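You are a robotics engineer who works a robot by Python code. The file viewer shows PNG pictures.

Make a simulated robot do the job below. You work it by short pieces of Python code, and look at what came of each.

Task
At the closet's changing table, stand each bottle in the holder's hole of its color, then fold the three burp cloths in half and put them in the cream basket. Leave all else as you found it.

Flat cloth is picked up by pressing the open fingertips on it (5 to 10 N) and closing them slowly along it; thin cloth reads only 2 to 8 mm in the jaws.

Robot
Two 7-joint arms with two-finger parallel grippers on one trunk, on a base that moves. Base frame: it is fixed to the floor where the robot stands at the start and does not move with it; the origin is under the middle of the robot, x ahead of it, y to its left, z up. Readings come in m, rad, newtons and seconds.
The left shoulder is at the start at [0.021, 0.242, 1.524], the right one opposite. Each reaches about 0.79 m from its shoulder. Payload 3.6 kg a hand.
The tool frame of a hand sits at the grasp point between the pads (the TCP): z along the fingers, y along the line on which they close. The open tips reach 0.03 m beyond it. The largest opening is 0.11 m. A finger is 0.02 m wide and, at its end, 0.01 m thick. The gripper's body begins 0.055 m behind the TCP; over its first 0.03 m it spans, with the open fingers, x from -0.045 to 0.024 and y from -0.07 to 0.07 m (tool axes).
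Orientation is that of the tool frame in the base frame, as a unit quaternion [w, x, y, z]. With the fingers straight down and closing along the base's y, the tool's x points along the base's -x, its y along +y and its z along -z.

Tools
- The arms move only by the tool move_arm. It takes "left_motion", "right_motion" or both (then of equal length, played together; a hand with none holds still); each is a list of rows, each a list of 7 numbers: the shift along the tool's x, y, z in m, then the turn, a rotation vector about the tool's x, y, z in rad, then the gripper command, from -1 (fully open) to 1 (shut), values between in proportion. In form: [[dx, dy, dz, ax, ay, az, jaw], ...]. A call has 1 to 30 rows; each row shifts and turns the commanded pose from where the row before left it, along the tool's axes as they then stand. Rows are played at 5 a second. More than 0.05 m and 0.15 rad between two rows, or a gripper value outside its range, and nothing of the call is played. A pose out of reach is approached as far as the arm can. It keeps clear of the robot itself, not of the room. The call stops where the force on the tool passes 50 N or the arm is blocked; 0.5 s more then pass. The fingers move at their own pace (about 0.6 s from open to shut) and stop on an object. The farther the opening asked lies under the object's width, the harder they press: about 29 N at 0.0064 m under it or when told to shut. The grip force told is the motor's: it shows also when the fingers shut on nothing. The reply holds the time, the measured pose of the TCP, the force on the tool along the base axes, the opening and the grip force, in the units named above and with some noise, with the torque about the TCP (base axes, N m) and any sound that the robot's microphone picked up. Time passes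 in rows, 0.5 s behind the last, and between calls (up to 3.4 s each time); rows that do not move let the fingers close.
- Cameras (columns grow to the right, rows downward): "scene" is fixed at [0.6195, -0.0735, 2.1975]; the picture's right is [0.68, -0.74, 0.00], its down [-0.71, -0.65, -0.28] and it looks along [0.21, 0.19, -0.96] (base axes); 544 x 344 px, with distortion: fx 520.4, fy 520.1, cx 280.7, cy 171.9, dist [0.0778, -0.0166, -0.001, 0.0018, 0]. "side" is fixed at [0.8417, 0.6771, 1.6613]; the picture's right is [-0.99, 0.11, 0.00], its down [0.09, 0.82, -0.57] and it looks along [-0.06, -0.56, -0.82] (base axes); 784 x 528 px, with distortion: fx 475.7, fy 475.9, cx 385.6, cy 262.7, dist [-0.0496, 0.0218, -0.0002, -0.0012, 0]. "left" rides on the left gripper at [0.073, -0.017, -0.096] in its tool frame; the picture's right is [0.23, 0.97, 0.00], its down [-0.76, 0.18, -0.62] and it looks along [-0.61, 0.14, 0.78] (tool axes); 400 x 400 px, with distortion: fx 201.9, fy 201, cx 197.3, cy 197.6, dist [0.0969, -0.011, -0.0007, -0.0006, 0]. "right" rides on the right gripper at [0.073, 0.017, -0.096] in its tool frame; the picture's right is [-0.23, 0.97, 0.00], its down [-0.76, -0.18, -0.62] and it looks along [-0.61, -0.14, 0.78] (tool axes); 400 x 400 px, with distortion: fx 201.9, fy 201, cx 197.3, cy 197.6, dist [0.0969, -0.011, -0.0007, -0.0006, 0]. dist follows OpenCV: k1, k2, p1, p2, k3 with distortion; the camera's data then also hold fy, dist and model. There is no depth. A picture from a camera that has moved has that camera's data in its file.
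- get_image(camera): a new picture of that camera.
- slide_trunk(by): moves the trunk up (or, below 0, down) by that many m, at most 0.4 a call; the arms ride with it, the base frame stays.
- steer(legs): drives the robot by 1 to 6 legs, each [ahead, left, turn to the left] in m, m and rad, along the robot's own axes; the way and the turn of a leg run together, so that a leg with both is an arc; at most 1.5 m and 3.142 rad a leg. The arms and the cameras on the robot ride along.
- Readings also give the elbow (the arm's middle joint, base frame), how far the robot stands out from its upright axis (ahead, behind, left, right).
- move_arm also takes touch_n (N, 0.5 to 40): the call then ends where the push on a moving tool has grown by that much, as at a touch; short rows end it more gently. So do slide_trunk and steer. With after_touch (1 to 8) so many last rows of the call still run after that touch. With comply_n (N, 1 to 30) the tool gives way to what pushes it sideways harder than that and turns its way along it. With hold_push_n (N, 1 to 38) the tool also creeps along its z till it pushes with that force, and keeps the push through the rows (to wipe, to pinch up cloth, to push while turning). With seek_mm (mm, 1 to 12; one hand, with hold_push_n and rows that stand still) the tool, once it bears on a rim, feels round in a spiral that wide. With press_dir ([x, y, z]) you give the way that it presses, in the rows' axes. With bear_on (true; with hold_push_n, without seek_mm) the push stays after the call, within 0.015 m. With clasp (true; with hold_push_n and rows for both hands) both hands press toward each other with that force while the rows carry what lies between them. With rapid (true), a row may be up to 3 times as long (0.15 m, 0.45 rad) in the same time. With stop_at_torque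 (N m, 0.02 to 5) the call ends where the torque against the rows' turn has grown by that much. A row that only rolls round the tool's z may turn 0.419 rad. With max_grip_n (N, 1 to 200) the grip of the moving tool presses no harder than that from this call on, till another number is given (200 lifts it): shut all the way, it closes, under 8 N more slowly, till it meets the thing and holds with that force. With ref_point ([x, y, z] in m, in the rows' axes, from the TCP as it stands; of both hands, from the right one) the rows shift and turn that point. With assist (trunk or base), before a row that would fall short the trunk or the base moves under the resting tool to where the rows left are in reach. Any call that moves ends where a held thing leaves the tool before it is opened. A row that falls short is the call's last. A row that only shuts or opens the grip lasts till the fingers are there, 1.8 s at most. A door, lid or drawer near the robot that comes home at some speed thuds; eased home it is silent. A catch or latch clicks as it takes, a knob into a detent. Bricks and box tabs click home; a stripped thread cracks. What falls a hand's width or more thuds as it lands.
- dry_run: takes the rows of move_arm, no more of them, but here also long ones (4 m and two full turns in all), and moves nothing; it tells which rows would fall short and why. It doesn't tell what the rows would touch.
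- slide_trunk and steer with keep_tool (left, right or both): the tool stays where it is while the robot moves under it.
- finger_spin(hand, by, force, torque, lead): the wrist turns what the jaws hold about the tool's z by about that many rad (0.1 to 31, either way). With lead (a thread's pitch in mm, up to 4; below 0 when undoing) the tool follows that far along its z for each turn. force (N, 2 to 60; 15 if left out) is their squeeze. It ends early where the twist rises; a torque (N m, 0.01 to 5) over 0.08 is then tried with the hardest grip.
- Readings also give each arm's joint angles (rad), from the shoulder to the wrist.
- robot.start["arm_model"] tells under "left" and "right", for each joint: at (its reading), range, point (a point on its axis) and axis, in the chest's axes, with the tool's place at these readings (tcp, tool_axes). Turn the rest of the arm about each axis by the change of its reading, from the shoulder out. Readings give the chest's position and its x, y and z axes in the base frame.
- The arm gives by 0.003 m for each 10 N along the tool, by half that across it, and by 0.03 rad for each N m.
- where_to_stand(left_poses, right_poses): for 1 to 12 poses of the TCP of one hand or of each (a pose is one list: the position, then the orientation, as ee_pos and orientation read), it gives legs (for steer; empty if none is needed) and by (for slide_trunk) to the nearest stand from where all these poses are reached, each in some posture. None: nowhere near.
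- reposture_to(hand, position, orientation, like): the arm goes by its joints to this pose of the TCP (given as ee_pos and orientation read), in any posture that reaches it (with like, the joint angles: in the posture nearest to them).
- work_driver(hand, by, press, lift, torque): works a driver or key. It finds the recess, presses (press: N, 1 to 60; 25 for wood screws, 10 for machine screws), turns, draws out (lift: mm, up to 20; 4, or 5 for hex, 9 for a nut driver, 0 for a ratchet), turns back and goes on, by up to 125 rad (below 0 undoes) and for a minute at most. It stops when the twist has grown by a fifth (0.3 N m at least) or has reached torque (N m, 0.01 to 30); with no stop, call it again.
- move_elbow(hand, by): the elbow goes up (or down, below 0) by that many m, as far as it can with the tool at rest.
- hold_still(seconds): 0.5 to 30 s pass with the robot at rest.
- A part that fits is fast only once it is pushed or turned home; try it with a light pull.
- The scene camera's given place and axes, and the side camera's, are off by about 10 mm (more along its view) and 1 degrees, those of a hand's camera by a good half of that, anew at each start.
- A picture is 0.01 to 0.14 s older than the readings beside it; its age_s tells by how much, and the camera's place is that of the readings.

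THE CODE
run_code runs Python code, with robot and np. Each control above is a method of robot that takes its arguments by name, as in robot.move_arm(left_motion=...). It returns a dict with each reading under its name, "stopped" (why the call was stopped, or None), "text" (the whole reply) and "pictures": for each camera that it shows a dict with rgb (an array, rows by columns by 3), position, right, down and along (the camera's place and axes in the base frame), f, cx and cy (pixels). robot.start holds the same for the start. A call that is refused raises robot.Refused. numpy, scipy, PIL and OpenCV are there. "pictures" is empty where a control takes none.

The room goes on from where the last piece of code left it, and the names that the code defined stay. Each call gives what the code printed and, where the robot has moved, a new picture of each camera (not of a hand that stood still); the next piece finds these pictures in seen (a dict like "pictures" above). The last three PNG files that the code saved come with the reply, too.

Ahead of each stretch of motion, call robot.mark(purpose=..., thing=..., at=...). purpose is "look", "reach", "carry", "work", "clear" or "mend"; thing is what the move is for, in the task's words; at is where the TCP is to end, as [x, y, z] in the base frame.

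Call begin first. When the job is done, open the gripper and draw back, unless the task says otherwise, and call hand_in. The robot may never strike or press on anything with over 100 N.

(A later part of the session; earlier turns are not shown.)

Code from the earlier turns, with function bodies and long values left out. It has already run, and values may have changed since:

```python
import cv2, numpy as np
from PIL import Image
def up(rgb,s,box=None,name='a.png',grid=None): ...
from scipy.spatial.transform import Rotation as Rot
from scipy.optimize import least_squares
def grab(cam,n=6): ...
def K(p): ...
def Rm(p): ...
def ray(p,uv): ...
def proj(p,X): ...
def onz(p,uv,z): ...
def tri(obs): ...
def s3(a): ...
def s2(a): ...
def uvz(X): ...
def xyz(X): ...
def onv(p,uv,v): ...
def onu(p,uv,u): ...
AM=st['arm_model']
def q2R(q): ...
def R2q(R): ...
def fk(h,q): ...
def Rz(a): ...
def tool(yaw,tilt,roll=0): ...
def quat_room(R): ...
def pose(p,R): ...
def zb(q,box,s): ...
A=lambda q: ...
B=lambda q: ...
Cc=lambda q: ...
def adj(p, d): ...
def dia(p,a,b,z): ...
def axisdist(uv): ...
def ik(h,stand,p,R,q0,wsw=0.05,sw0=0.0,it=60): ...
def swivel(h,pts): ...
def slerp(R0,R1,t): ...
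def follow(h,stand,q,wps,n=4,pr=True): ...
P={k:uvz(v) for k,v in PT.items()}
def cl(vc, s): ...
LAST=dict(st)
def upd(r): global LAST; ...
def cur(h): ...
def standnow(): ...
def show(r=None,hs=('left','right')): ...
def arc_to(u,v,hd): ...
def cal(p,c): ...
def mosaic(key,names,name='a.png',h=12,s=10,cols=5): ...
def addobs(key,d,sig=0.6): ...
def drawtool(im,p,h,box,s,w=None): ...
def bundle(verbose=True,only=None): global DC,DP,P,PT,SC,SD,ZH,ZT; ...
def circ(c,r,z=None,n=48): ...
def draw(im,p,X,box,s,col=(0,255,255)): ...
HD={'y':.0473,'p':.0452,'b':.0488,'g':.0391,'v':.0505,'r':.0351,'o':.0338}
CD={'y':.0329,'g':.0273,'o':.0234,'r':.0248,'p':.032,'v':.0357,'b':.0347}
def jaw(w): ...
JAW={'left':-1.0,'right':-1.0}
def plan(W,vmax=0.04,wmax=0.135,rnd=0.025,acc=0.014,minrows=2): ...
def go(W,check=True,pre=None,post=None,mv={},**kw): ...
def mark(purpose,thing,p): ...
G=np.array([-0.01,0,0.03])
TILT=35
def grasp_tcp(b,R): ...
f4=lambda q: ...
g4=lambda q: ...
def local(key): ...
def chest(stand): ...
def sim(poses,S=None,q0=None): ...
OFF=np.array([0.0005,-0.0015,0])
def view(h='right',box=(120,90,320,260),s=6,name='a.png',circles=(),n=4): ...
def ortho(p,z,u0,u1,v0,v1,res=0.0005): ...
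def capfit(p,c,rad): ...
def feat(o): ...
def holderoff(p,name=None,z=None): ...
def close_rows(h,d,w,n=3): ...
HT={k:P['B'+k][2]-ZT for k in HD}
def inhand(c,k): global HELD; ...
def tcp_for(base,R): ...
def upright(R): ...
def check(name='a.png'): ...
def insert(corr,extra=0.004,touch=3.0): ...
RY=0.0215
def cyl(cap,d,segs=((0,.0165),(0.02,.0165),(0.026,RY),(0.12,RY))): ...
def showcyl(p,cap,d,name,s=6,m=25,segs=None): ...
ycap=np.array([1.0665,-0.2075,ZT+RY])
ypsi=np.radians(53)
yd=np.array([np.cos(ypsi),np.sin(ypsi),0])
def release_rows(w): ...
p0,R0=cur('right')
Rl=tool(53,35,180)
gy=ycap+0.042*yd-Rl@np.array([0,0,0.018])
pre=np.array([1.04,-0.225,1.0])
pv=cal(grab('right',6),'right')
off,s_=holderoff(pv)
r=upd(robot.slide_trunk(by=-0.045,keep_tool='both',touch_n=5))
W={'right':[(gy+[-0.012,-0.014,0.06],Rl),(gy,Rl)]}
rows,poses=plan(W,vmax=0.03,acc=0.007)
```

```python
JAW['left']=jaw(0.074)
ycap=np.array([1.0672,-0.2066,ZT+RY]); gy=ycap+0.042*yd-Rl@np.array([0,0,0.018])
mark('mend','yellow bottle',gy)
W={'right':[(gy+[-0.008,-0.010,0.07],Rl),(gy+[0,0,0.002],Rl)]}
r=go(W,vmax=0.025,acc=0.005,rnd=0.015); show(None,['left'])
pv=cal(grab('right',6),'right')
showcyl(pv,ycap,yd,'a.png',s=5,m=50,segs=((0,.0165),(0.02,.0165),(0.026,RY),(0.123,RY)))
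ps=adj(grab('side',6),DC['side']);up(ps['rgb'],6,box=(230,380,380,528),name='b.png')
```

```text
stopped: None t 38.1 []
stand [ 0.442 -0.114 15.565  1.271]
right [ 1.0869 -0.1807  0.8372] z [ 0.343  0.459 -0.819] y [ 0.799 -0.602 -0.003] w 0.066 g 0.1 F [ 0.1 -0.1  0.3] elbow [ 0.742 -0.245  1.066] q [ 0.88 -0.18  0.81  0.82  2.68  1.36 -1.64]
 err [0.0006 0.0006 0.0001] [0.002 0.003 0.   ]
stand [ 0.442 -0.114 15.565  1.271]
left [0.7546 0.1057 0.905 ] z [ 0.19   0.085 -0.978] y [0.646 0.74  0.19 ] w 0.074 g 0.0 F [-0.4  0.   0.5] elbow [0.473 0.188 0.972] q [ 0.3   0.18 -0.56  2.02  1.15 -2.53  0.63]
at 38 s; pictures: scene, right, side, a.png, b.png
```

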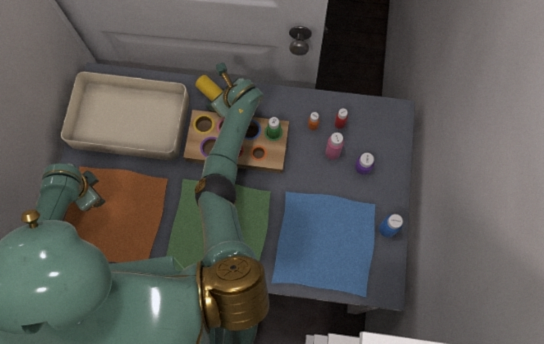

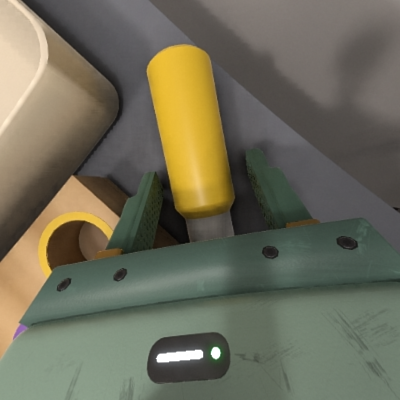

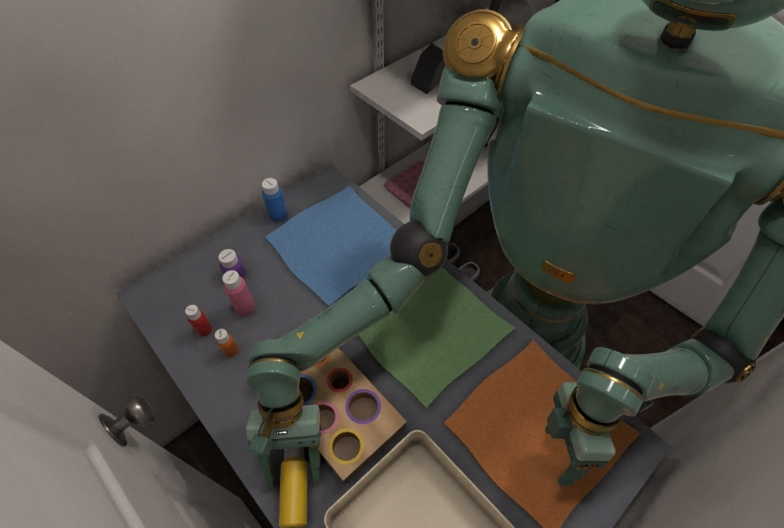

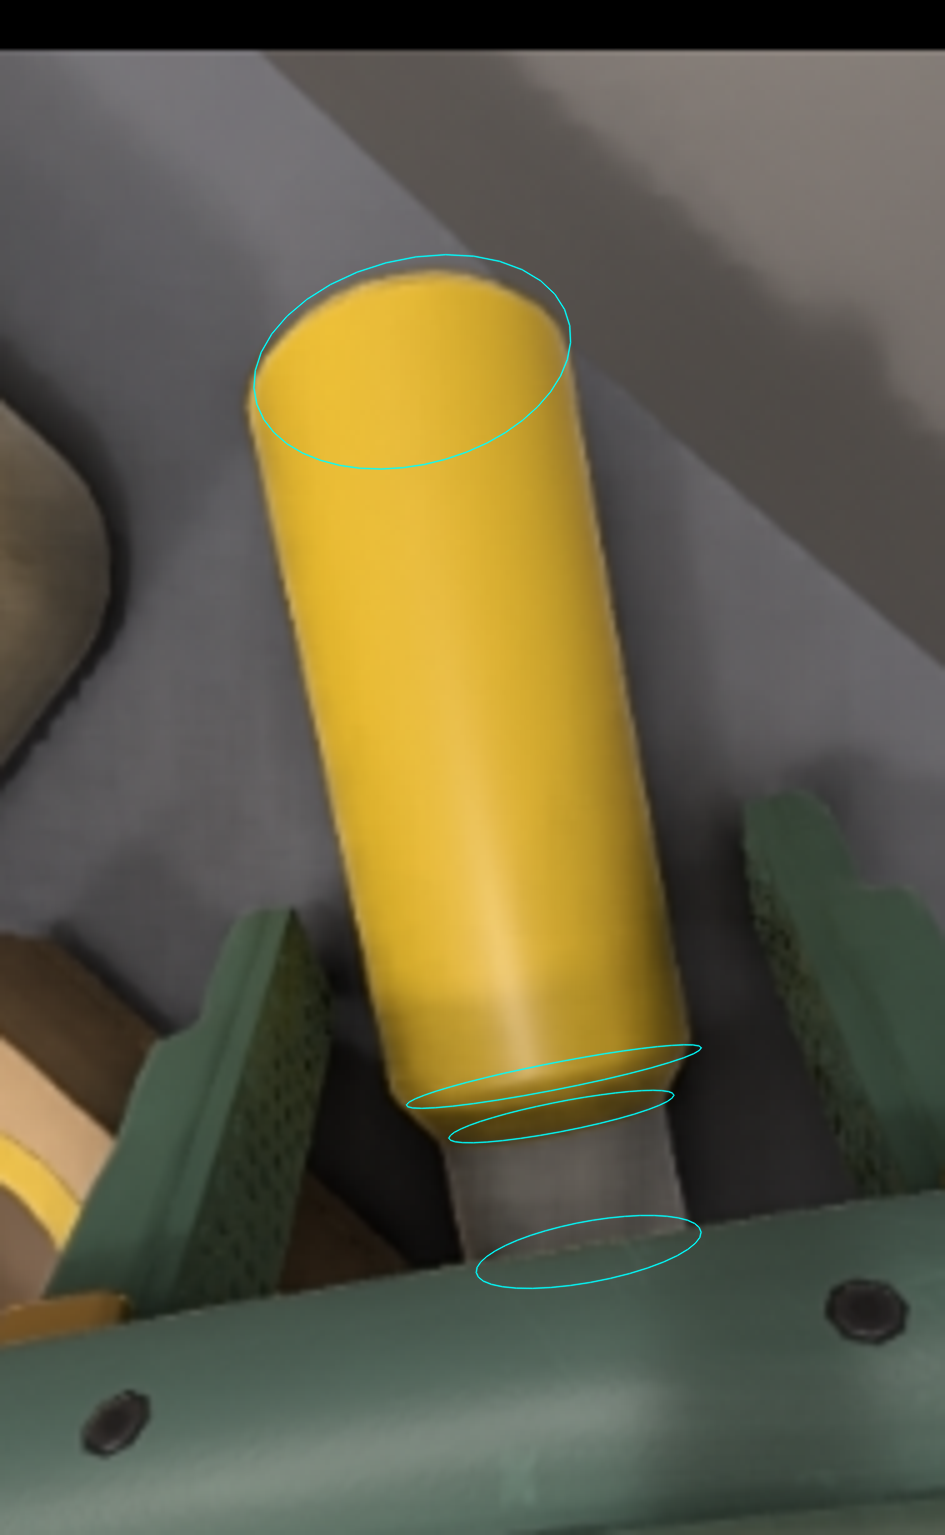

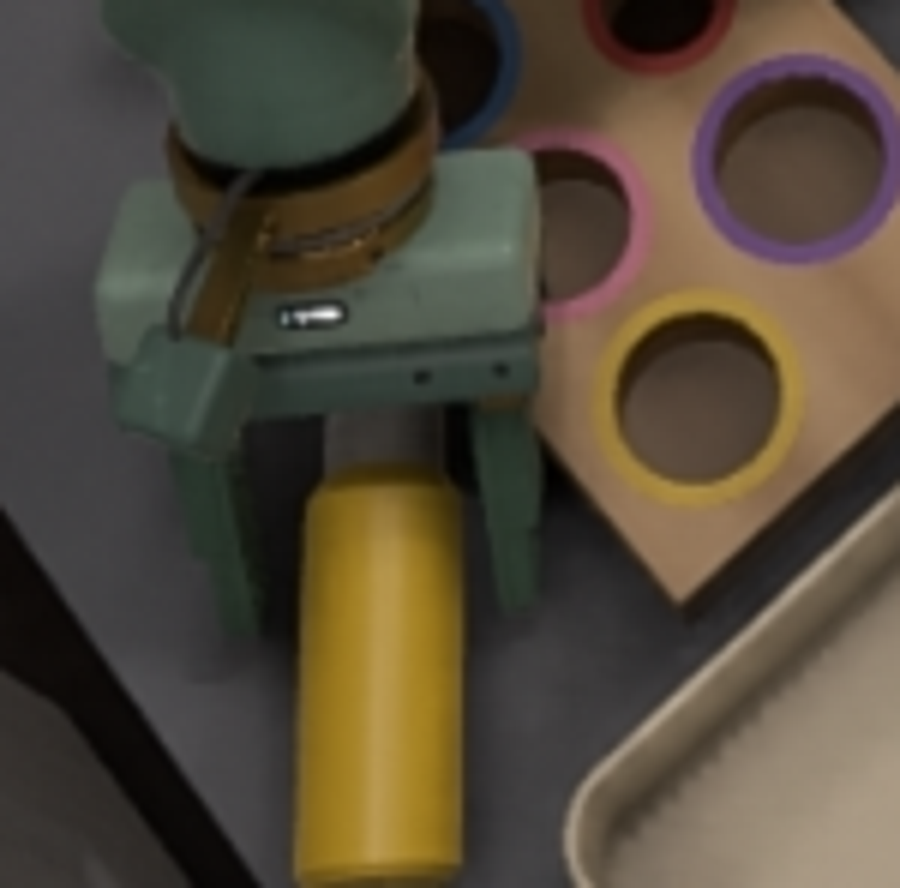

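```python
r=upd(robot.move_arm(right_motion=close_rows('right',np.array([-0.0008,0.0006,-0.001]),0.055,1),max_grip_n=17)); JAW['right']=1.0; show(r,['right'])
p0,R0=cur('right'); HT['y']=0.121
c=ycap.copy(); cl_=R0.T@(c-p0); cl_[1]=0; ax=R0.T@yd; ax[1]=0; ax/=np.linalg.norm(ax)
HELD=dict(k='y',cap=cl_,ax=ax); print(HELD)
pv=cal(grab('right',6),'right')
showcyl(pv,p0+R0@cl_,R0@ax,'a.png',s=4,m=40,segs=((0,.0165),(0.02,.0165),(0.026,RY),(0.121,RY)))
Rh=upright(tool(28,55,0)); hv=tcp_for(P['Hy']+[0.0005,0,0.012],Rh); print(hv)
W={'right':[(p0+[-0.01,-0.005,0.09],None),([1.02,-0.17,0.975],tool(40,45,-90)),(hv+[0,0,0.03],Rh),(hv,Rh)]}
rows,poses=plan(W,vmax=0.035,acc=0.008,rnd=0.015); sim(poses); print(robot.dry_run(right_motion=rows['right'][:30])['text'])
for p,R in poses['right'][::3]: print(p.round(3),(p+R@(HELD['cap']+HELD['ax']*0.121)).round(3))
```

```text
stopped: None t 39.9 []
stand [ 0.442 -0.114 15.565  1.271]
right [ 1.0854 -0.1806  0.8358] z [ 0.343  0.458 -0.82 ] y [ 0.799 -0.602 -0.002] w 0.0421 g 16.4 F [-1.8 -1.2  2.6] elbow [ 0.741 -0.244  1.065] q [ 0.87 -0.19  0.81  0.83  2.68  1.35 -1.64]
{'k': 'y', 'cap': array([-0.0348,  0.    , -0.0055]), 'ax': array([0.8202, 0.    , 0.5721])}
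[ 0.9866 -0.1503  0.9367]
right 33 rows; max e 0.0022 0.033 sw -31.0 -15.0 d 0.569 elbow min [ 0.568 -0.272  0.985] max [ 0.735 -0.212  1.052] q end [ 0.24 -0.37  0.21  1.84  2.83  1.26  2.23]
right hand would fall short: row 16, 17, 18, 21, 23, 25, 27, 29 (row 16: joint 2, 3 at its end (1 is at the shoulder); short by 0.005 m and 0.07 rad; another posture of the arm reaches the last pose; with assist the robot looks for a place from which the rows are in reach)
[ 1.085 -0.181  0.844] [ 1.138 -0.11   0.828]
[ 1.077 -0.185  0.914] [ 1.13  -0.114  0.899]
[ 1.064 -0.182  0.936] [ 1.134 -0.127  0.923]
[ 1.052 -0.179  0.947] [ 1.134 -0.145  0.931]
[ 1.039 -0.175  0.958] [ 1.126 -0.165  0.933]
[ 1.026 -0.172  0.969] [ 1.108 -0.183  0.932]
[ 1.016 -0.168  0.974] [ 1.086 -0.192  0.921]
[ 1.008 -0.163  0.972] [ 1.063 -0.189  0.905]
[ 1.001 -0.159  0.97 ] [ 1.039 -0.178  0.89 ]
[ 0.993 -0.154  0.968] [ 1.016 -0.161  0.881]
[ 0.987 -0.15   0.959] [ 1.    -0.143  0.87 ]
at 40 s; pictures: scene, right, side, a.png
```

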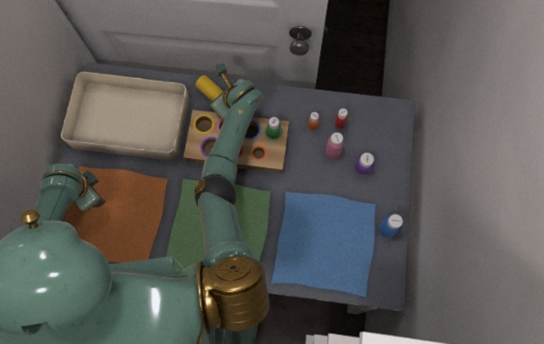

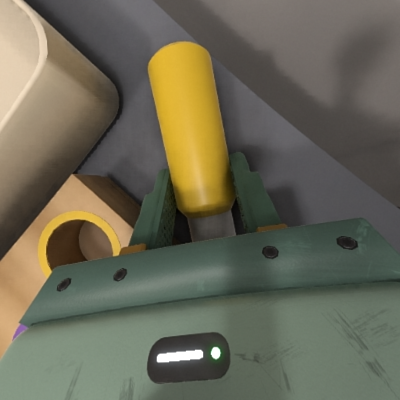

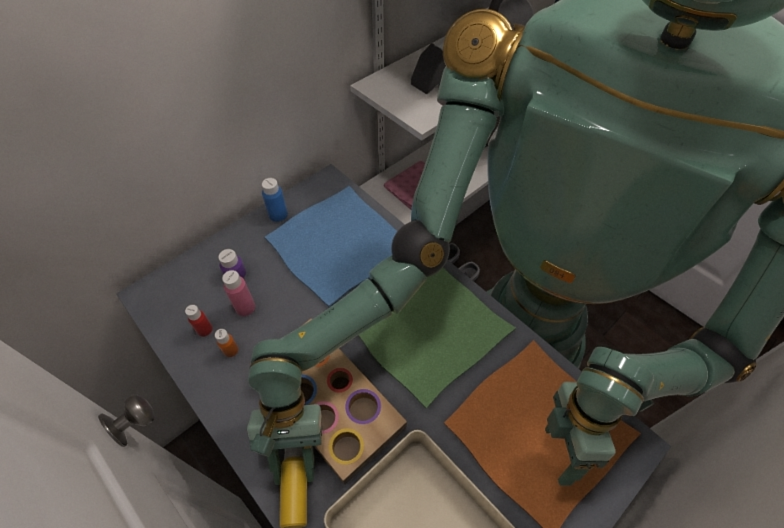

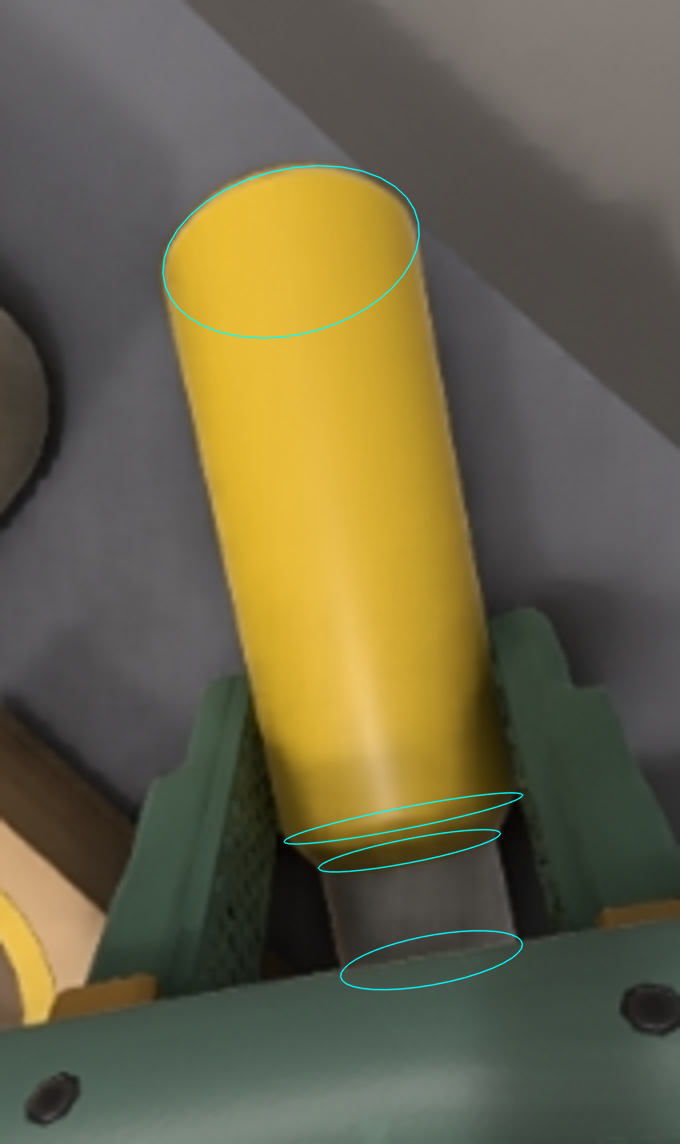

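```python
for ym,yf in [(25,15),(20,12),(15,10),(15,5)]:
    Rh=upright(tool(yf,55,0)); hv=tcp_for(P['Hy']+[0.0005,0,0.012],Rh)
    W={'right':[(p0+[-0.01,-0.005,0.05],None),(p0+[-0.03,-0.005,0.11],tool(40,35,180)),([1.02,-0.17,0.975],tool(ym,45,-90)),(hv+[0,0,0.03],Rh),(hv,Rh)]}
    rows,poses=plan(W,vmax=0.045,wmax=0.148,acc=0.012,rnd=0.015); sim(poses)
    rr=rows['right']; print(ym,yf,len(rr),robot.dry_run(right_motion=rr[:30])['text'])
```

```text
right 30 rows; max e 0.0001 0.001 sw -30.0 -0.0 d 0.566 elbow min [ 0.58  -0.306  0.964] max [ 0.733 -0.259  1.05 ] q end [ 0.2  -0.08 -0.15  1.83  2.62  1.18  2.97]
25 15 30 every row is in reach
right 31 rows; max e 0.0001 0.001 sw -30.0 -0.0 d 0.566 elbow min [ 0.572 -0.305  0.967] max [ 0.733 -0.259  1.05 ] q end [ 0.19 -0.15 -0.11  1.82  2.55  1.16  2.97]
20 12 31 every row is in reach
right 31 rows; max e 0.0001 0.001 sw -30.0 -0.0 d 0.566 elbow min [ 0.567 -0.305  0.968] max [ 0.733 -0.259  1.05 ] q end [ 0.19 -0.2  -0.09  1.81  2.5   1.15  2.97]
15 10 31 right hand would fall short: row 30 (row 30: the arm would meet the robot's body; short by 0.012 m and 0.017 rad; another posture of the arm reaches the last pose; with assist the robot looks for a place from which the rows are in reach)
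right 31 rows; max e 0.0001 0.001 sw -30.0 -0.0 d 0.566 elbow min [ 0.555 -0.304  0.969] max [ 0.733 -0.223  1.05 ] q end [ 0.19 -0.35 -0.01  1.79  2.37  1.09  2.97]
15 5 31 right hand would fall short: row 29, 30 (row 29: the arm would meet the robot's body; short by 0.003 m and 0.105 rad; another posture of the arm reaches the last pose; with assist the robot looks for a place from which the rows are in reach)
at 40 s; pictures: scene, side
```

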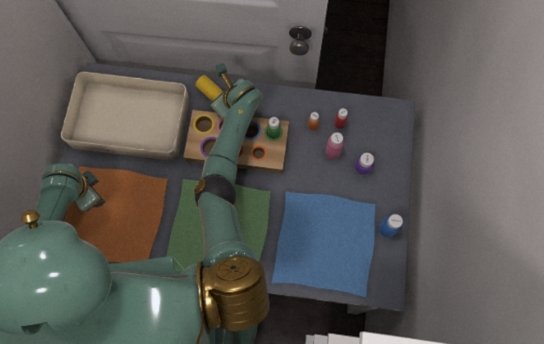

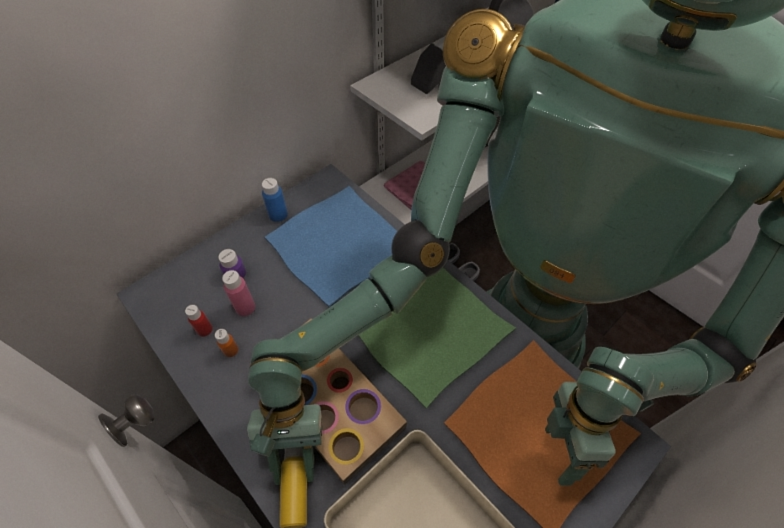

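```python
for ym,yf in [(25,18),(25,16),(25,20),(22,15)]:
    Rh=upright(tool(yf,55,0)); hv=tcp_for(P['Hy']+[0.0005,0,0.012],Rh)
    W={'right':[(p0+[-0.01,-0.005,0.05],None),(p0+[-0.03,-0.005,0.11],tool(40,35,180)),([1.02,-0.17,0.975],tool(ym,45,-90)),(hv+[0,0,0.03],Rh),(hv,Rh)]}
    rows,poses=plan(W,vmax=0.045,wmax=0.148,acc=0.012,rnd=0.015)
    rr=[list(x) for x in rows['right']]; rr[-1][:3]=[float(a) for a in np.array(rr[-1][:3])+Rh.T@np.array([0,0,-0.045])]
    t=robot.dry_run(right_motion=rr)['text']; print(ym,yf,len(rr),t)
    if 'every row' in t: break
else: raise SystemExit
mark('mend','yellow bottle',tcp_for(P['Hy']+[0,0,-0.03],Rh))
r=go(W,vmax=0.045,wmax=0.148,acc=0.012,rnd=0.015); show(None,['left'])
p,R=cur('right'); c=p+R@HELD['cap']; base=c+R@HELD['ax']*HT['y']; print(base,R@HELD['ax'],P['Hy']-base)
pv=cal(grab('right',6),'right'); box=(40,0,360,270);s=4; im=np.array(up(pv['rgb'],s,box=box,name='a.png'))
for cc in cyl(c,R@HELD['ax'],((0,.0165),(0.02,.0165),(0.026,RY),(0.121,RY))): draw(im,pv,xyz(cc),box,s)
for k in 'ypbv': draw(im,pv,circ(PT['H'+k],HD[k]/2),box,s,(255,255,0))
Image.fromarray(im).save('a.png')
ps=adj(grab('side',6),DC['side']); q=proj(ps,PT['Hy'])[0]; box=(int(q[0])-55,int(q[1])-50,int(q[0])+45,int(q[1])+35);s=10
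im=np.array(up(ps['rgb'],s,box=box,name='c.png'))
for cc in cyl(c,R@HELD['ax'],((0,.0165),(0.026,RY),(0.121,RY))): draw(im,ps,xyz(cc),box,s)
draw(im,ps,circ(PT['Hy'],HD['y']/2),box,s,(255,0,255));Image.fromarray(im).save('c.png')
```

```text
25 18 30 every row is in reach
stopped: None t 46.4 []
stand [ 0.442 -0.114 15.565  1.271]
right [ 0.9852 -0.1482  0.9361] z [ 0.78   0.254 -0.571] y [-0.31   0.951  0.   ] w 0.0421 g 16.5 F [ 0.3  0.2 -1.1] elbow [ 0.577 -0.296  0.964] q [ 0.19 -0.09 -0.11  1.84  2.7   1.17  2.87]
 err [-0.0003 -0.0004 -0.0006] [ 0.    -0.001  0.001]
stand [ 0.442 -0.114 15.565  1.271]
left [0.7546 0.1058 0.905 ] z [ 0.19   0.085 -0.978] y [0.646 0.74  0.19 ] w 0.074 g 0.0 F [-0.6 -0.2  0.6] elbow [0.473 0.188 0.972] q [ 0.3   0.18 -0.56  2.02  1.15 -2.53  0.63]
[ 0.9999 -0.1434  0.8468] [ 0.0006  0.0005 -1.    ] [-0.0002  0.0003 -0.0115]
at 46 s; pictures: scene, right, side, a.png, c.png
```

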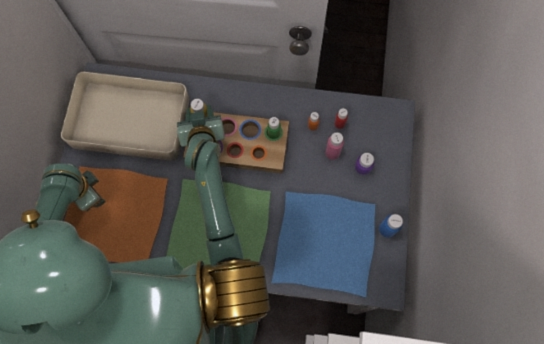

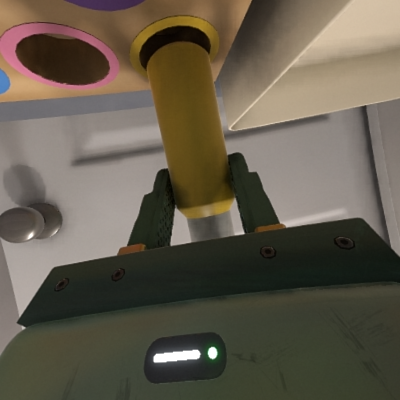

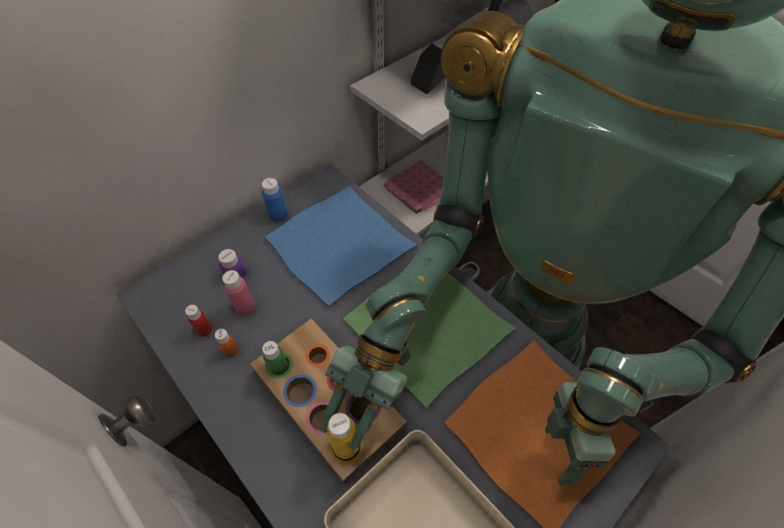

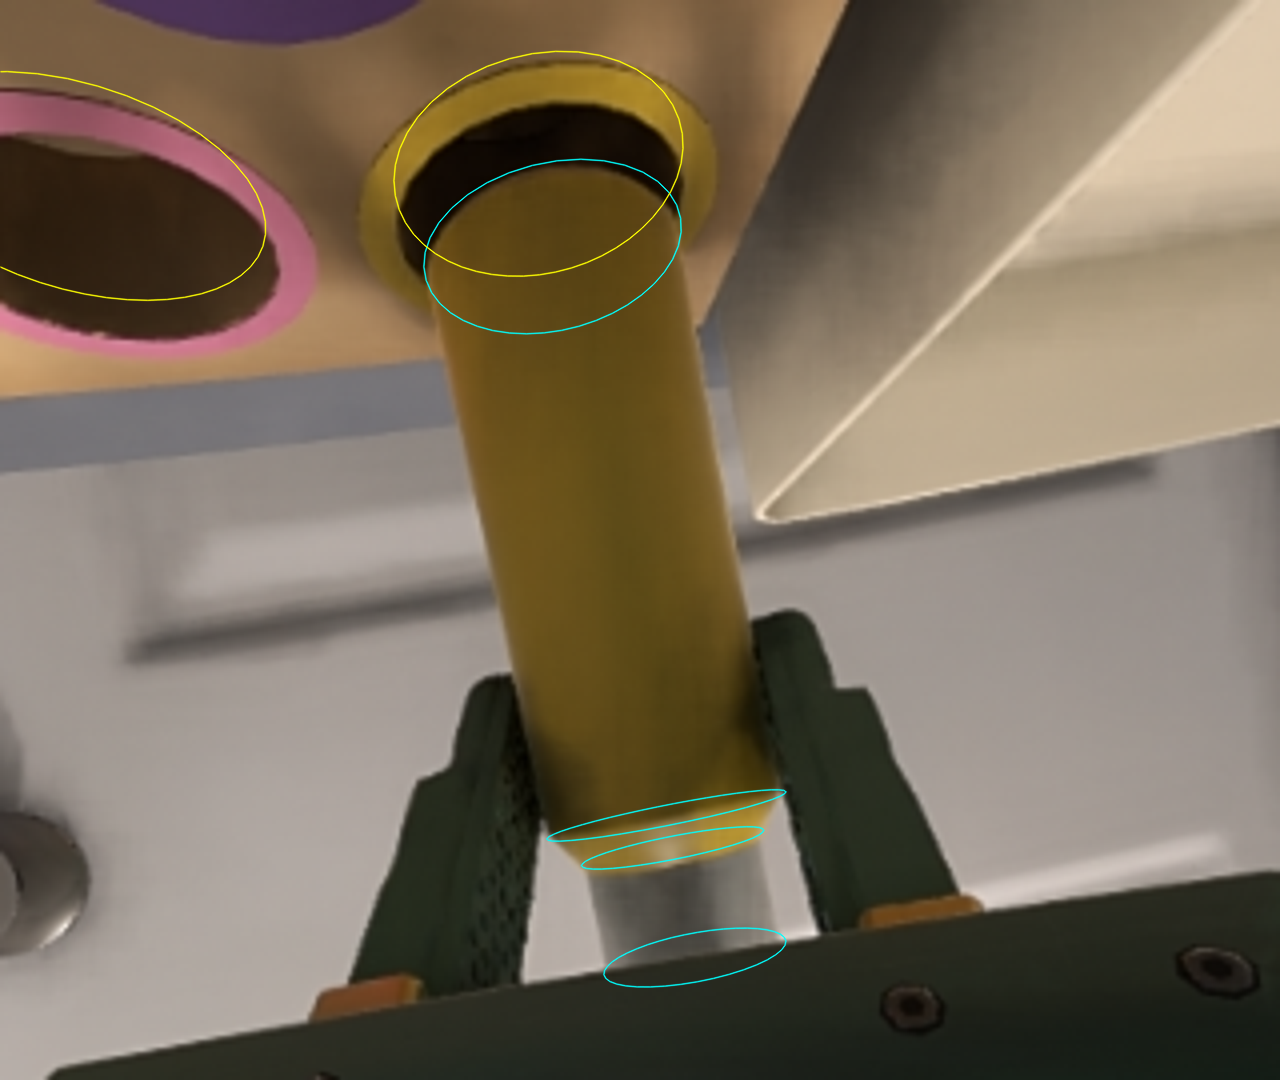

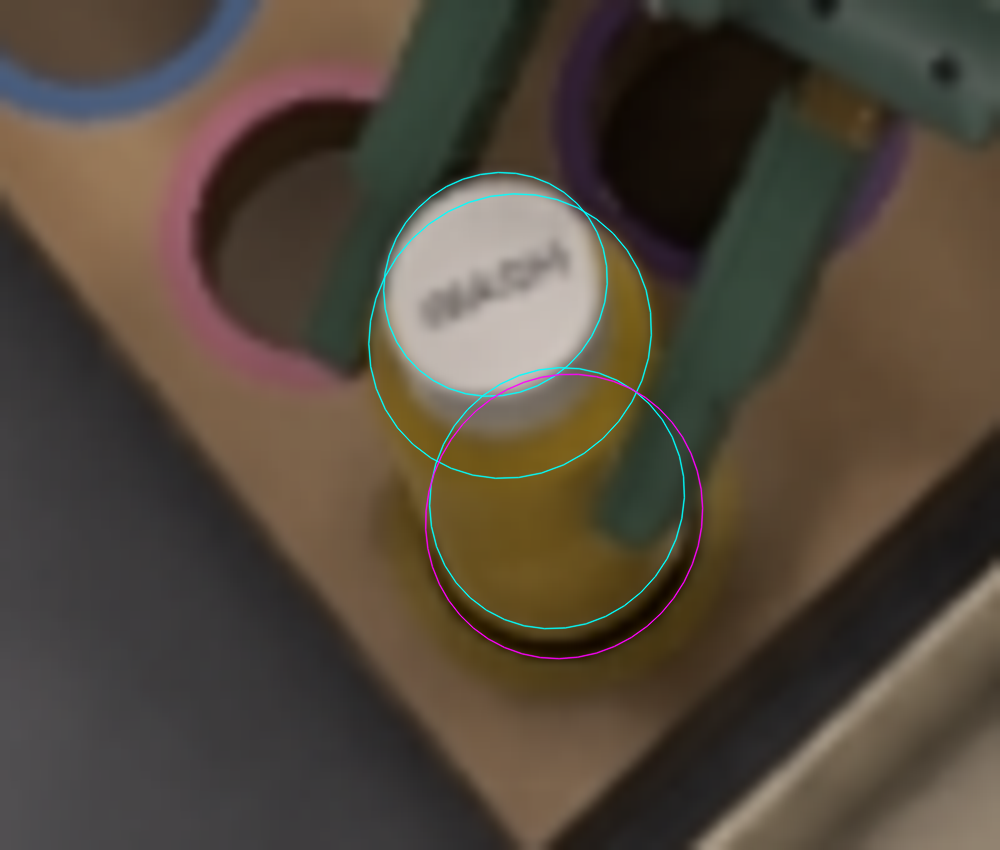

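```python
f4=lambda L: np.array([zb(q,(40,0),4) for q in L])
ye=f4([(398,205),(430,150),(500,112),(570,103),(640,122),(683,180),(410,262)]);pk=f4([(0,133),(100,137),(200,175),(265,232),(279,270),(250,318),(170,338),(80,330),(0,302)])
fe=f4([(0,399),(440,357)]);le=f4([(848,0),(705,318)])
def res(d):
    z=ZH+d[2]; o=[]
    for L,k in((ye,'y'),(pk,'p')):
        X=uvz(onz(pv,L,z)); o+=list(np.linalg.norm(X[:,:2]-P['H'+k][:2]-d[:2],axis=1)-HD[k]/2-0.0003)
    o+=list(0.5*(uvz(onz(pv,fe,z))[:,0]-P['h_fl'][0]-d[0])); o+=list(uvz(onz(pv,le,z))[:,1]-P['h_fl'][1]-d[1])
    return np.array(o)
s=least_squares(res,np.zeros(3)); print(s.x,s.fun*1000)
```

```text
[ 0.0037 -0.0007  0.0038] [ 0.0894  0.6604  0.5516  0.3921  0.2988  0.6794 -0.5231 -0.1619  0.383   0.2689  0.221   0.5472  0.9449  0.6235  0.5631  0.1662  1.0721 -0.348  -1.1204
 -0.7386]
at 46 s; pictures: none, as the robot has not moved
```

```python
dep=insert([0.0013,-0.0002],extra=0.002)
```

```text
stopped: stopped in row 10 (right hand): the force on the tool changed by as much as was asked; the commanded pose now lies on the row's line, as far along as the tool got t 48.9 []
stand [ 0.442 -0.114 15.565  1.271]
right [ 0.9864 -0.1471  0.9017] z [ 0.78   0.254 -0.571] y [-0.31   0.951  0.   ] w 0.0421 g 16.1 F [ 0.3  0.  -1. ] elbow [ 0.57  -0.295  0.963] q [ 0.17 -0.1  -0.09  1.74  2.75  1.02  2.9 ]
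base [ 1.0011 -0.1423  0.8124] depth 0.02301862291566492
at 49 s; pictures: scene, right, side
```

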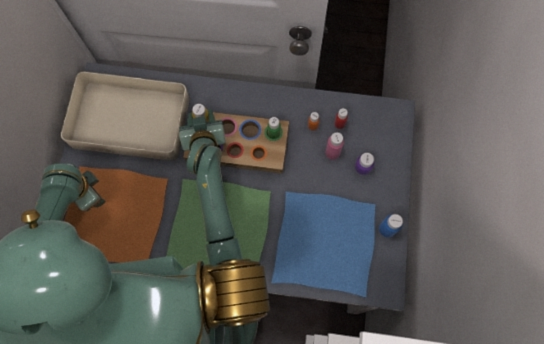

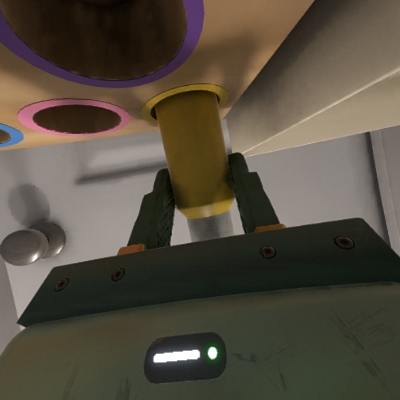

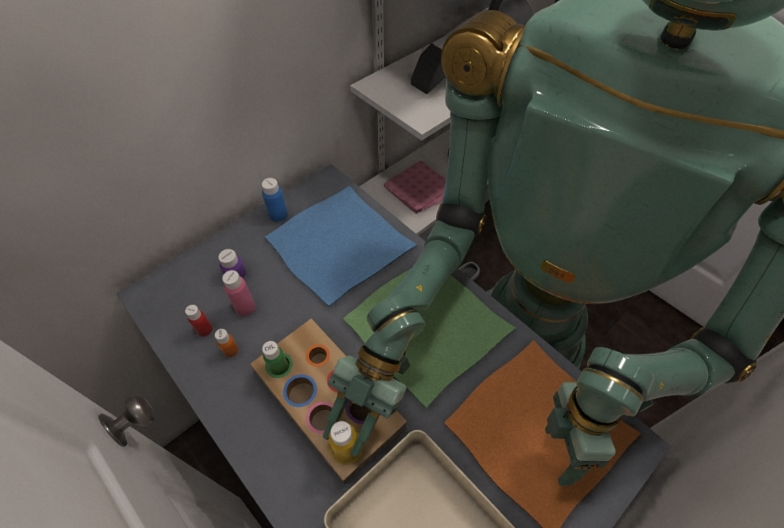

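```python
def mn(h,S,q,poses,sub=4,marg=0.16):
    c,Rc=chest(S); lo,hi=np.array(AM[h]['range']).T; q=np.array(q,float); out=[]
    t,T,_,_=fk(h,q); p0=Rc@t+c;R0=Rc@T
    for p,R in poses:
        for i in range(1,sub+1):
            pt=Rc.T@(p0+(p-p0)*i/sub-c); Rt=Rc.T@slerp(R0,R,i/sub)
            for it in range(3):
                t,T,pts,ax=fk(h,q); J=np.vstack([np.cross(ax,t-pts).T,ax.T]); e=np.r_[pt-t,Rot.from_matrix(Rt@T.T).as_rotvec()]
                w=np.ones(7)
                for _ in range(2):
                    dq=w*(J.T@np.linalg.solve((J*w)@J.T+1e-6*np.eye(6),e))
                    w=np.where(((q+dq>hi-marg)&(dq>0))|((q+dq<lo+marg)&(dq<0)),0.01,w)
                q=np.clip(q+dq,lo,hi)
        p0,R0=p,R; t,T,pts,ax=fk(h,q)
        out.append(np.r_[np.linalg.norm(Rc@t+c-p),np.degrees(swivel(h,pts)),Rc@pts[3]+c,q])
    return np.array(out)
def sim2(poses,S=None,q0=None,step=0):
    res={}
    for h in poses:
        o=mn(h,S,LAST[h+'_joint angles'] if q0 is None else q0[h],poses[h]); res[h]=o[-1,5:]
        print(h,len(o),'rows e %.4f'%o[:,0].max(),'sw',o[:,1].min().round(),o[:,1].max().round(),'elbow min',o[:,2:5].min(0).round(3),'max',o[:,2:5].max(0).round(3),'q end',o[-1,5:].round(2))
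        if step: print(o[::step].round(2))
    return res
# check the model on the left move that met the wall
Ra=tool(15.6,0,0);Rb=tool(0,20,90);pa=np.array([0.767,0.086,0.8987]);pb=np.array([0.745,0.125,0.91])
print(mn('left',(0.433,-0.116,15.565,1.316),[0.262,-0.117,-0.316,1.689,0.929,-2.485,1.299],[(pa+(pb-pa)*t,slerp(Ra,Rb,t)) for t in np.linspace(0.07,0.55,8)])[-1].round(2))
def grasp_tcp(b,R):
    f=R[:,2].copy();f[2]=0;f/=np.linalg.norm(f)
    return np.array(b)-0.001*f-np.array([0,0,0.014])-R@G
p0,R0=cur('right'); Rp=tool(-12,TILT,180); gp=grasp_tcp(P['Bp']+OFF,Rp)
JAW['right']=jaw(0.062)
W={'right':[(p0+[-0.012,-0.004,0.075],None),([0.97,-0.33,1.0],tool(5,45,-90)),(gp+[-0.008,0,0.055],Rp,jaw(0.058)),(gp+[0,0,0.025],Rp)]}
rows,poses=plan(W,vmax=0.045,wmax=0.148,acc=0.012,rnd=0.02); sim2(poses); print(robot.dry_run(right_motion=rows['right'][:30])['text'])
```

```text
[ 0.   26.91  0.46  0.21  1.03  0.3   0.27 -0.67  1.88  0.99 -2.19  0.48]
right 25 rows e 0.0000 sw -5.0 14.0 elbow min [ 0.571 -0.446  0.963] max [ 0.611 -0.295  0.987] q end [ 0.21  0.29  0.58  1.89  2.77  1.86 -0.62]
every row is in reach
at 49 s; pictures: scene, side
```

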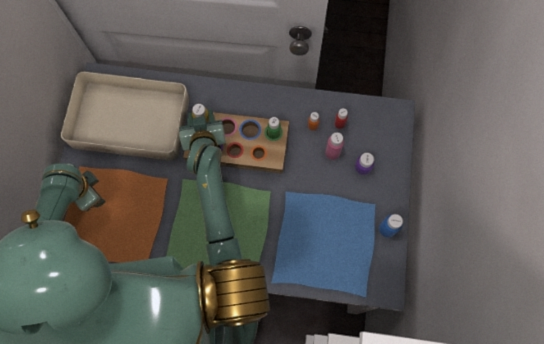

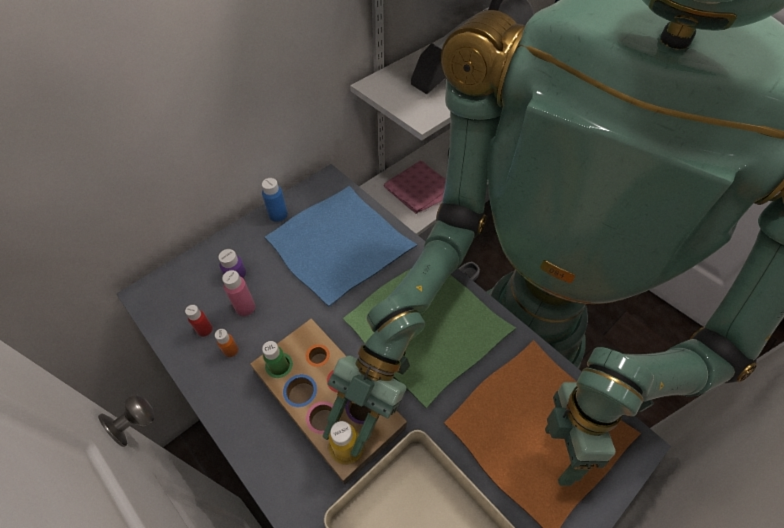

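```python
mark('clear','yellow bottle',p0+[-0.012,-0.004,0.075])
r=upd(robot.move_arm(right_motion=[[0,0,0,0,0,0,jaw(0.062)]]))
mark('reach','pink bottle',gp)
r=go(W,vmax=0.045,wmax=0.148,acc=0.012,rnd=0.02)
def lookcap(k,name='a.png'):
    pv=cal(grab('right',5),'right'); c,d=capfit(pv,P['B'+k]+OFF,CD[k]/2); print('cap',c,'dia',round(d,4),'vs',CD[k],'off',(c-P['B'+k]).round(4))
    box=(120,100,300,250);s=5; im=np.array(up(pv['rgb'],s,box=box,name=name)); drawtool(im,pv,'right',box,s); draw(im,pv,circ(xyz(c),CD[k]/2),box,s); Image.fromarray(im).save(name)
    return c
cp=lookcap('p')
```

```text
stopped: None t 55.2 []
stand [ 0.442 -0.114 15.565  1.271]
right [ 0.9648 -0.5155  0.9553] z [ 0.563 -0.118 -0.818] y [-0.211 -0.977 -0.004] w 0.0592 g 0.0 F [-0.   0.1  0.3] elbow [ 0.605 -0.437  0.982] q [ 0.18  0.32  0.55  1.89  2.81  1.84 -0.56]
 err [-0.0005 -0.0002 -0.0016] [ 0.003 -0.003 -0.003]
cap [ 0.975  -0.5128  0.9156] dia 0.0311 vs 0.032 off [0.0003 0.0031 0.    ]
at 55 s; pictures: scene, right, side, a.png
```

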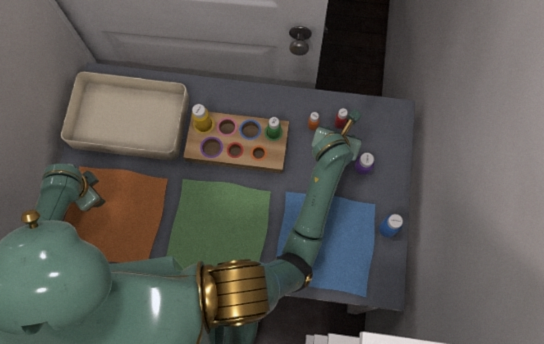

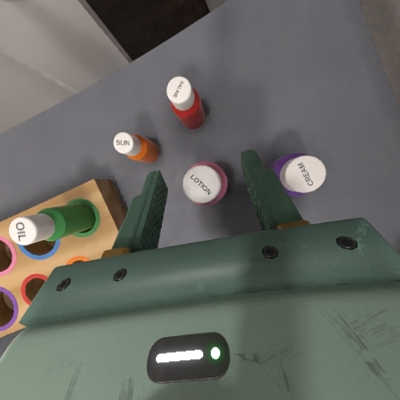

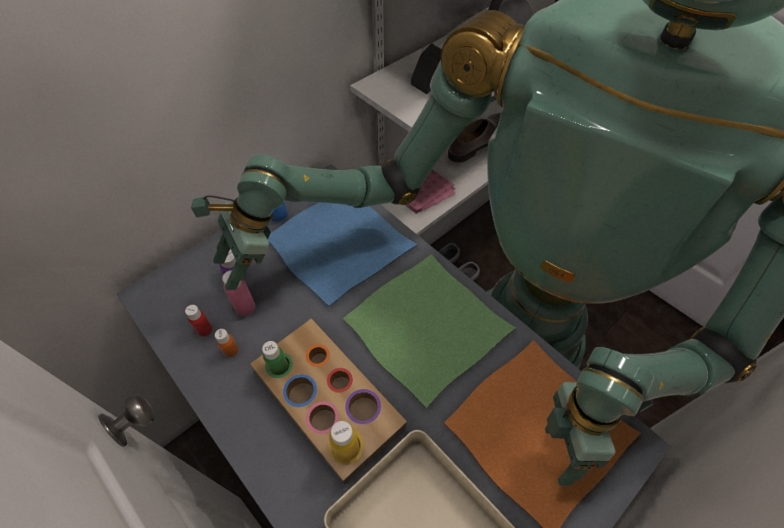

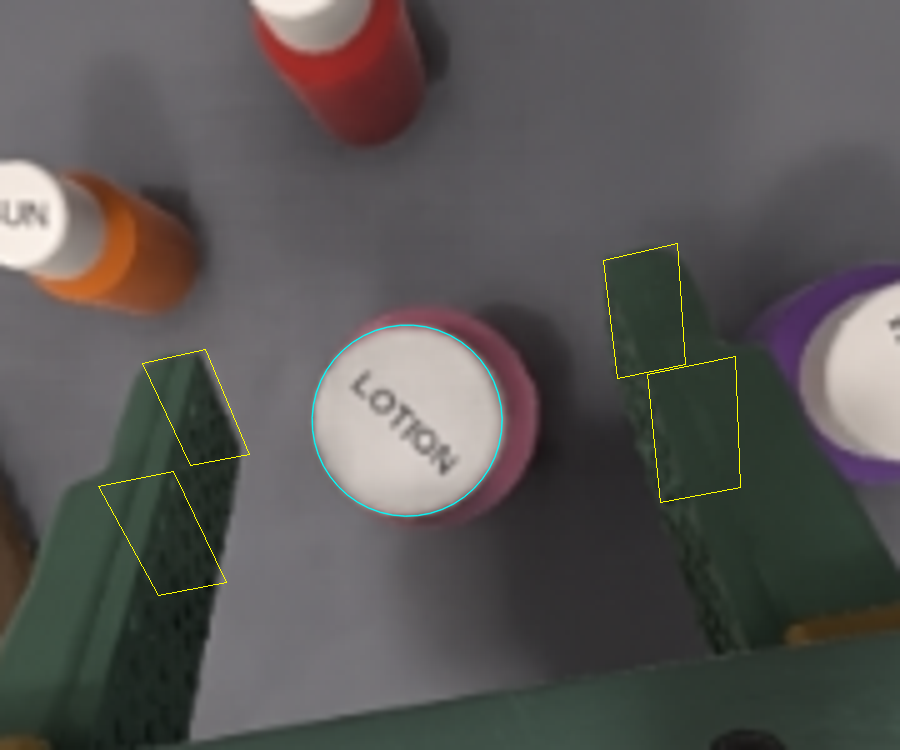

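```python
pv=cal(grab('right',5),'right')
SEEN={}
for k in 'orv':
    SEEN[k],d=capfit(pv,P['B'+k]+[0,0.002,0],CD[k]/2); print(k,SEEN[k]-P['B'+k],d)
def grip(k,c,name):
    p,R=cur('right'); g=grasp_tcp(c,R); d=g-p; mark('reach',name,g)
    w=JAW['right']; fr=[0.3,0.4,0.3]
    rows=[[float(x) for x in R.T@d*f]+[0,0,0,w] for f in fr]+[[0,0,0,0,0,0,jaw(CD[k]+0.014)],[0,0,0,0,0,0,1.0]]
    r=upd(robot.move_arm(right_motion=rows,max_grip_n=18)); JAW['right']=1.0; show(r,['right'])
    pv=cal(grab('right',4),'right'); c2,dd=capfit(pv,c,CD[k]/2); print('cap moved',(c2-c).round(4))
    inhand(c,k); HELD['cap'][1]=0.5*HELD['cap'][1]
    return (not r['stopped']) and abs(LAST['right_width']-CD[k])<0.005
def carry(k,name,via,yaw=5,lift=0.06):
    p0,R0=cur('right'); Rh=upright(tool(yaw,TILT,180)); hv=tcp_for(P['H'+k]+[0.0007,-0.0008,0.011],Rh); zt=ZT+lift
    w=[(p0+[0,0,lift*0.8],None)]
    for i,v in enumerate(via):
        R=upright(slerp(R0,Rh,min(1,v[2]) if len(v)>2 else (i+1)/(len(via)+1))); w.append((tcp_for([v[0],v[1],zt],R),R))
    w+=[(tcp_for([P['H'+k][0],P['H'+k][1],zt+0.004],Rh),Rh),(hv,Rh)]
    W={'right':w}; kw=dict(vmax=0.04,acc=0.008,rnd=0.015); rows,poses=plan(W,**kw); sim2(poses)
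    mark('carry',name,tcp_for(P['H'+k]+[0,0,-0.03],Rh))
    r=go(W,**kw); return r
if grip('p',cp,'pink bottle'):
    carry('p','pink bottle',[(0.925,-0.36),(0.935,-0.28)])
    off,base,dc=check()
```

```text
o [0.0013 0.0028 0.    ] 0.022234737003801207
r [0.0019 0.0024 0.    ] 0.024125222137344526
v [0.0001 0.0008 0.    ] 0.03608439450829034
stopped: None t 57.6 []
stand [ 0.442 -0.114 15.565  1.271]
right [ 0.965  -0.5106  0.9326] z [ 0.561 -0.124 -0.819] y [-0.213 -0.977  0.002] w 0.0309 g 16.9 F [-0.2 -1.2  1.7] elbow [ 0.607 -0.4    0.974] q [ 0.22  0.2   0.61  1.86  2.75  1.77 -0.65]
cap moved [0.0002 0.0018 0.    ]
right 15 rows e 0.0000 sw 1.0 9.0 elbow min [ 0.588 -0.423  0.966] max [ 0.655 -0.304  0.987] q end [ 0.42 -0.   -0.07  1.88  2.36  1.99 -0.45]
stopped: None t 61.3 []
stand [ 0.442 -0.114 15.565  1.27 ]
right [ 0.9888 -0.2115  0.9813] z [ 0.569  0.056 -0.82 ] y [ 0.089 -0.996 -0.006] w 0.0309 g 16.1 F [ 0.1 -0.2 -1. ] elbow [ 0.641 -0.28   0.985] q [ 0.41 -0.09  0.01  1.9   2.3   1.98 -0.55]
 err [-0.0017 -0.0002  0.0012] [0.008 0.003 0.002]
holder off [ 0.0005 -0.0003 -0.    ] 9303 cap seen-held [-0.0003  0.0012  0.    ] 0.0314 base [ 0.9985 -0.2096  0.8476] hole-base [ 0.002  -0.0003 -0.0122]
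at 61 s; pictures: scene, right, side, b.png, a.png, c.png
```

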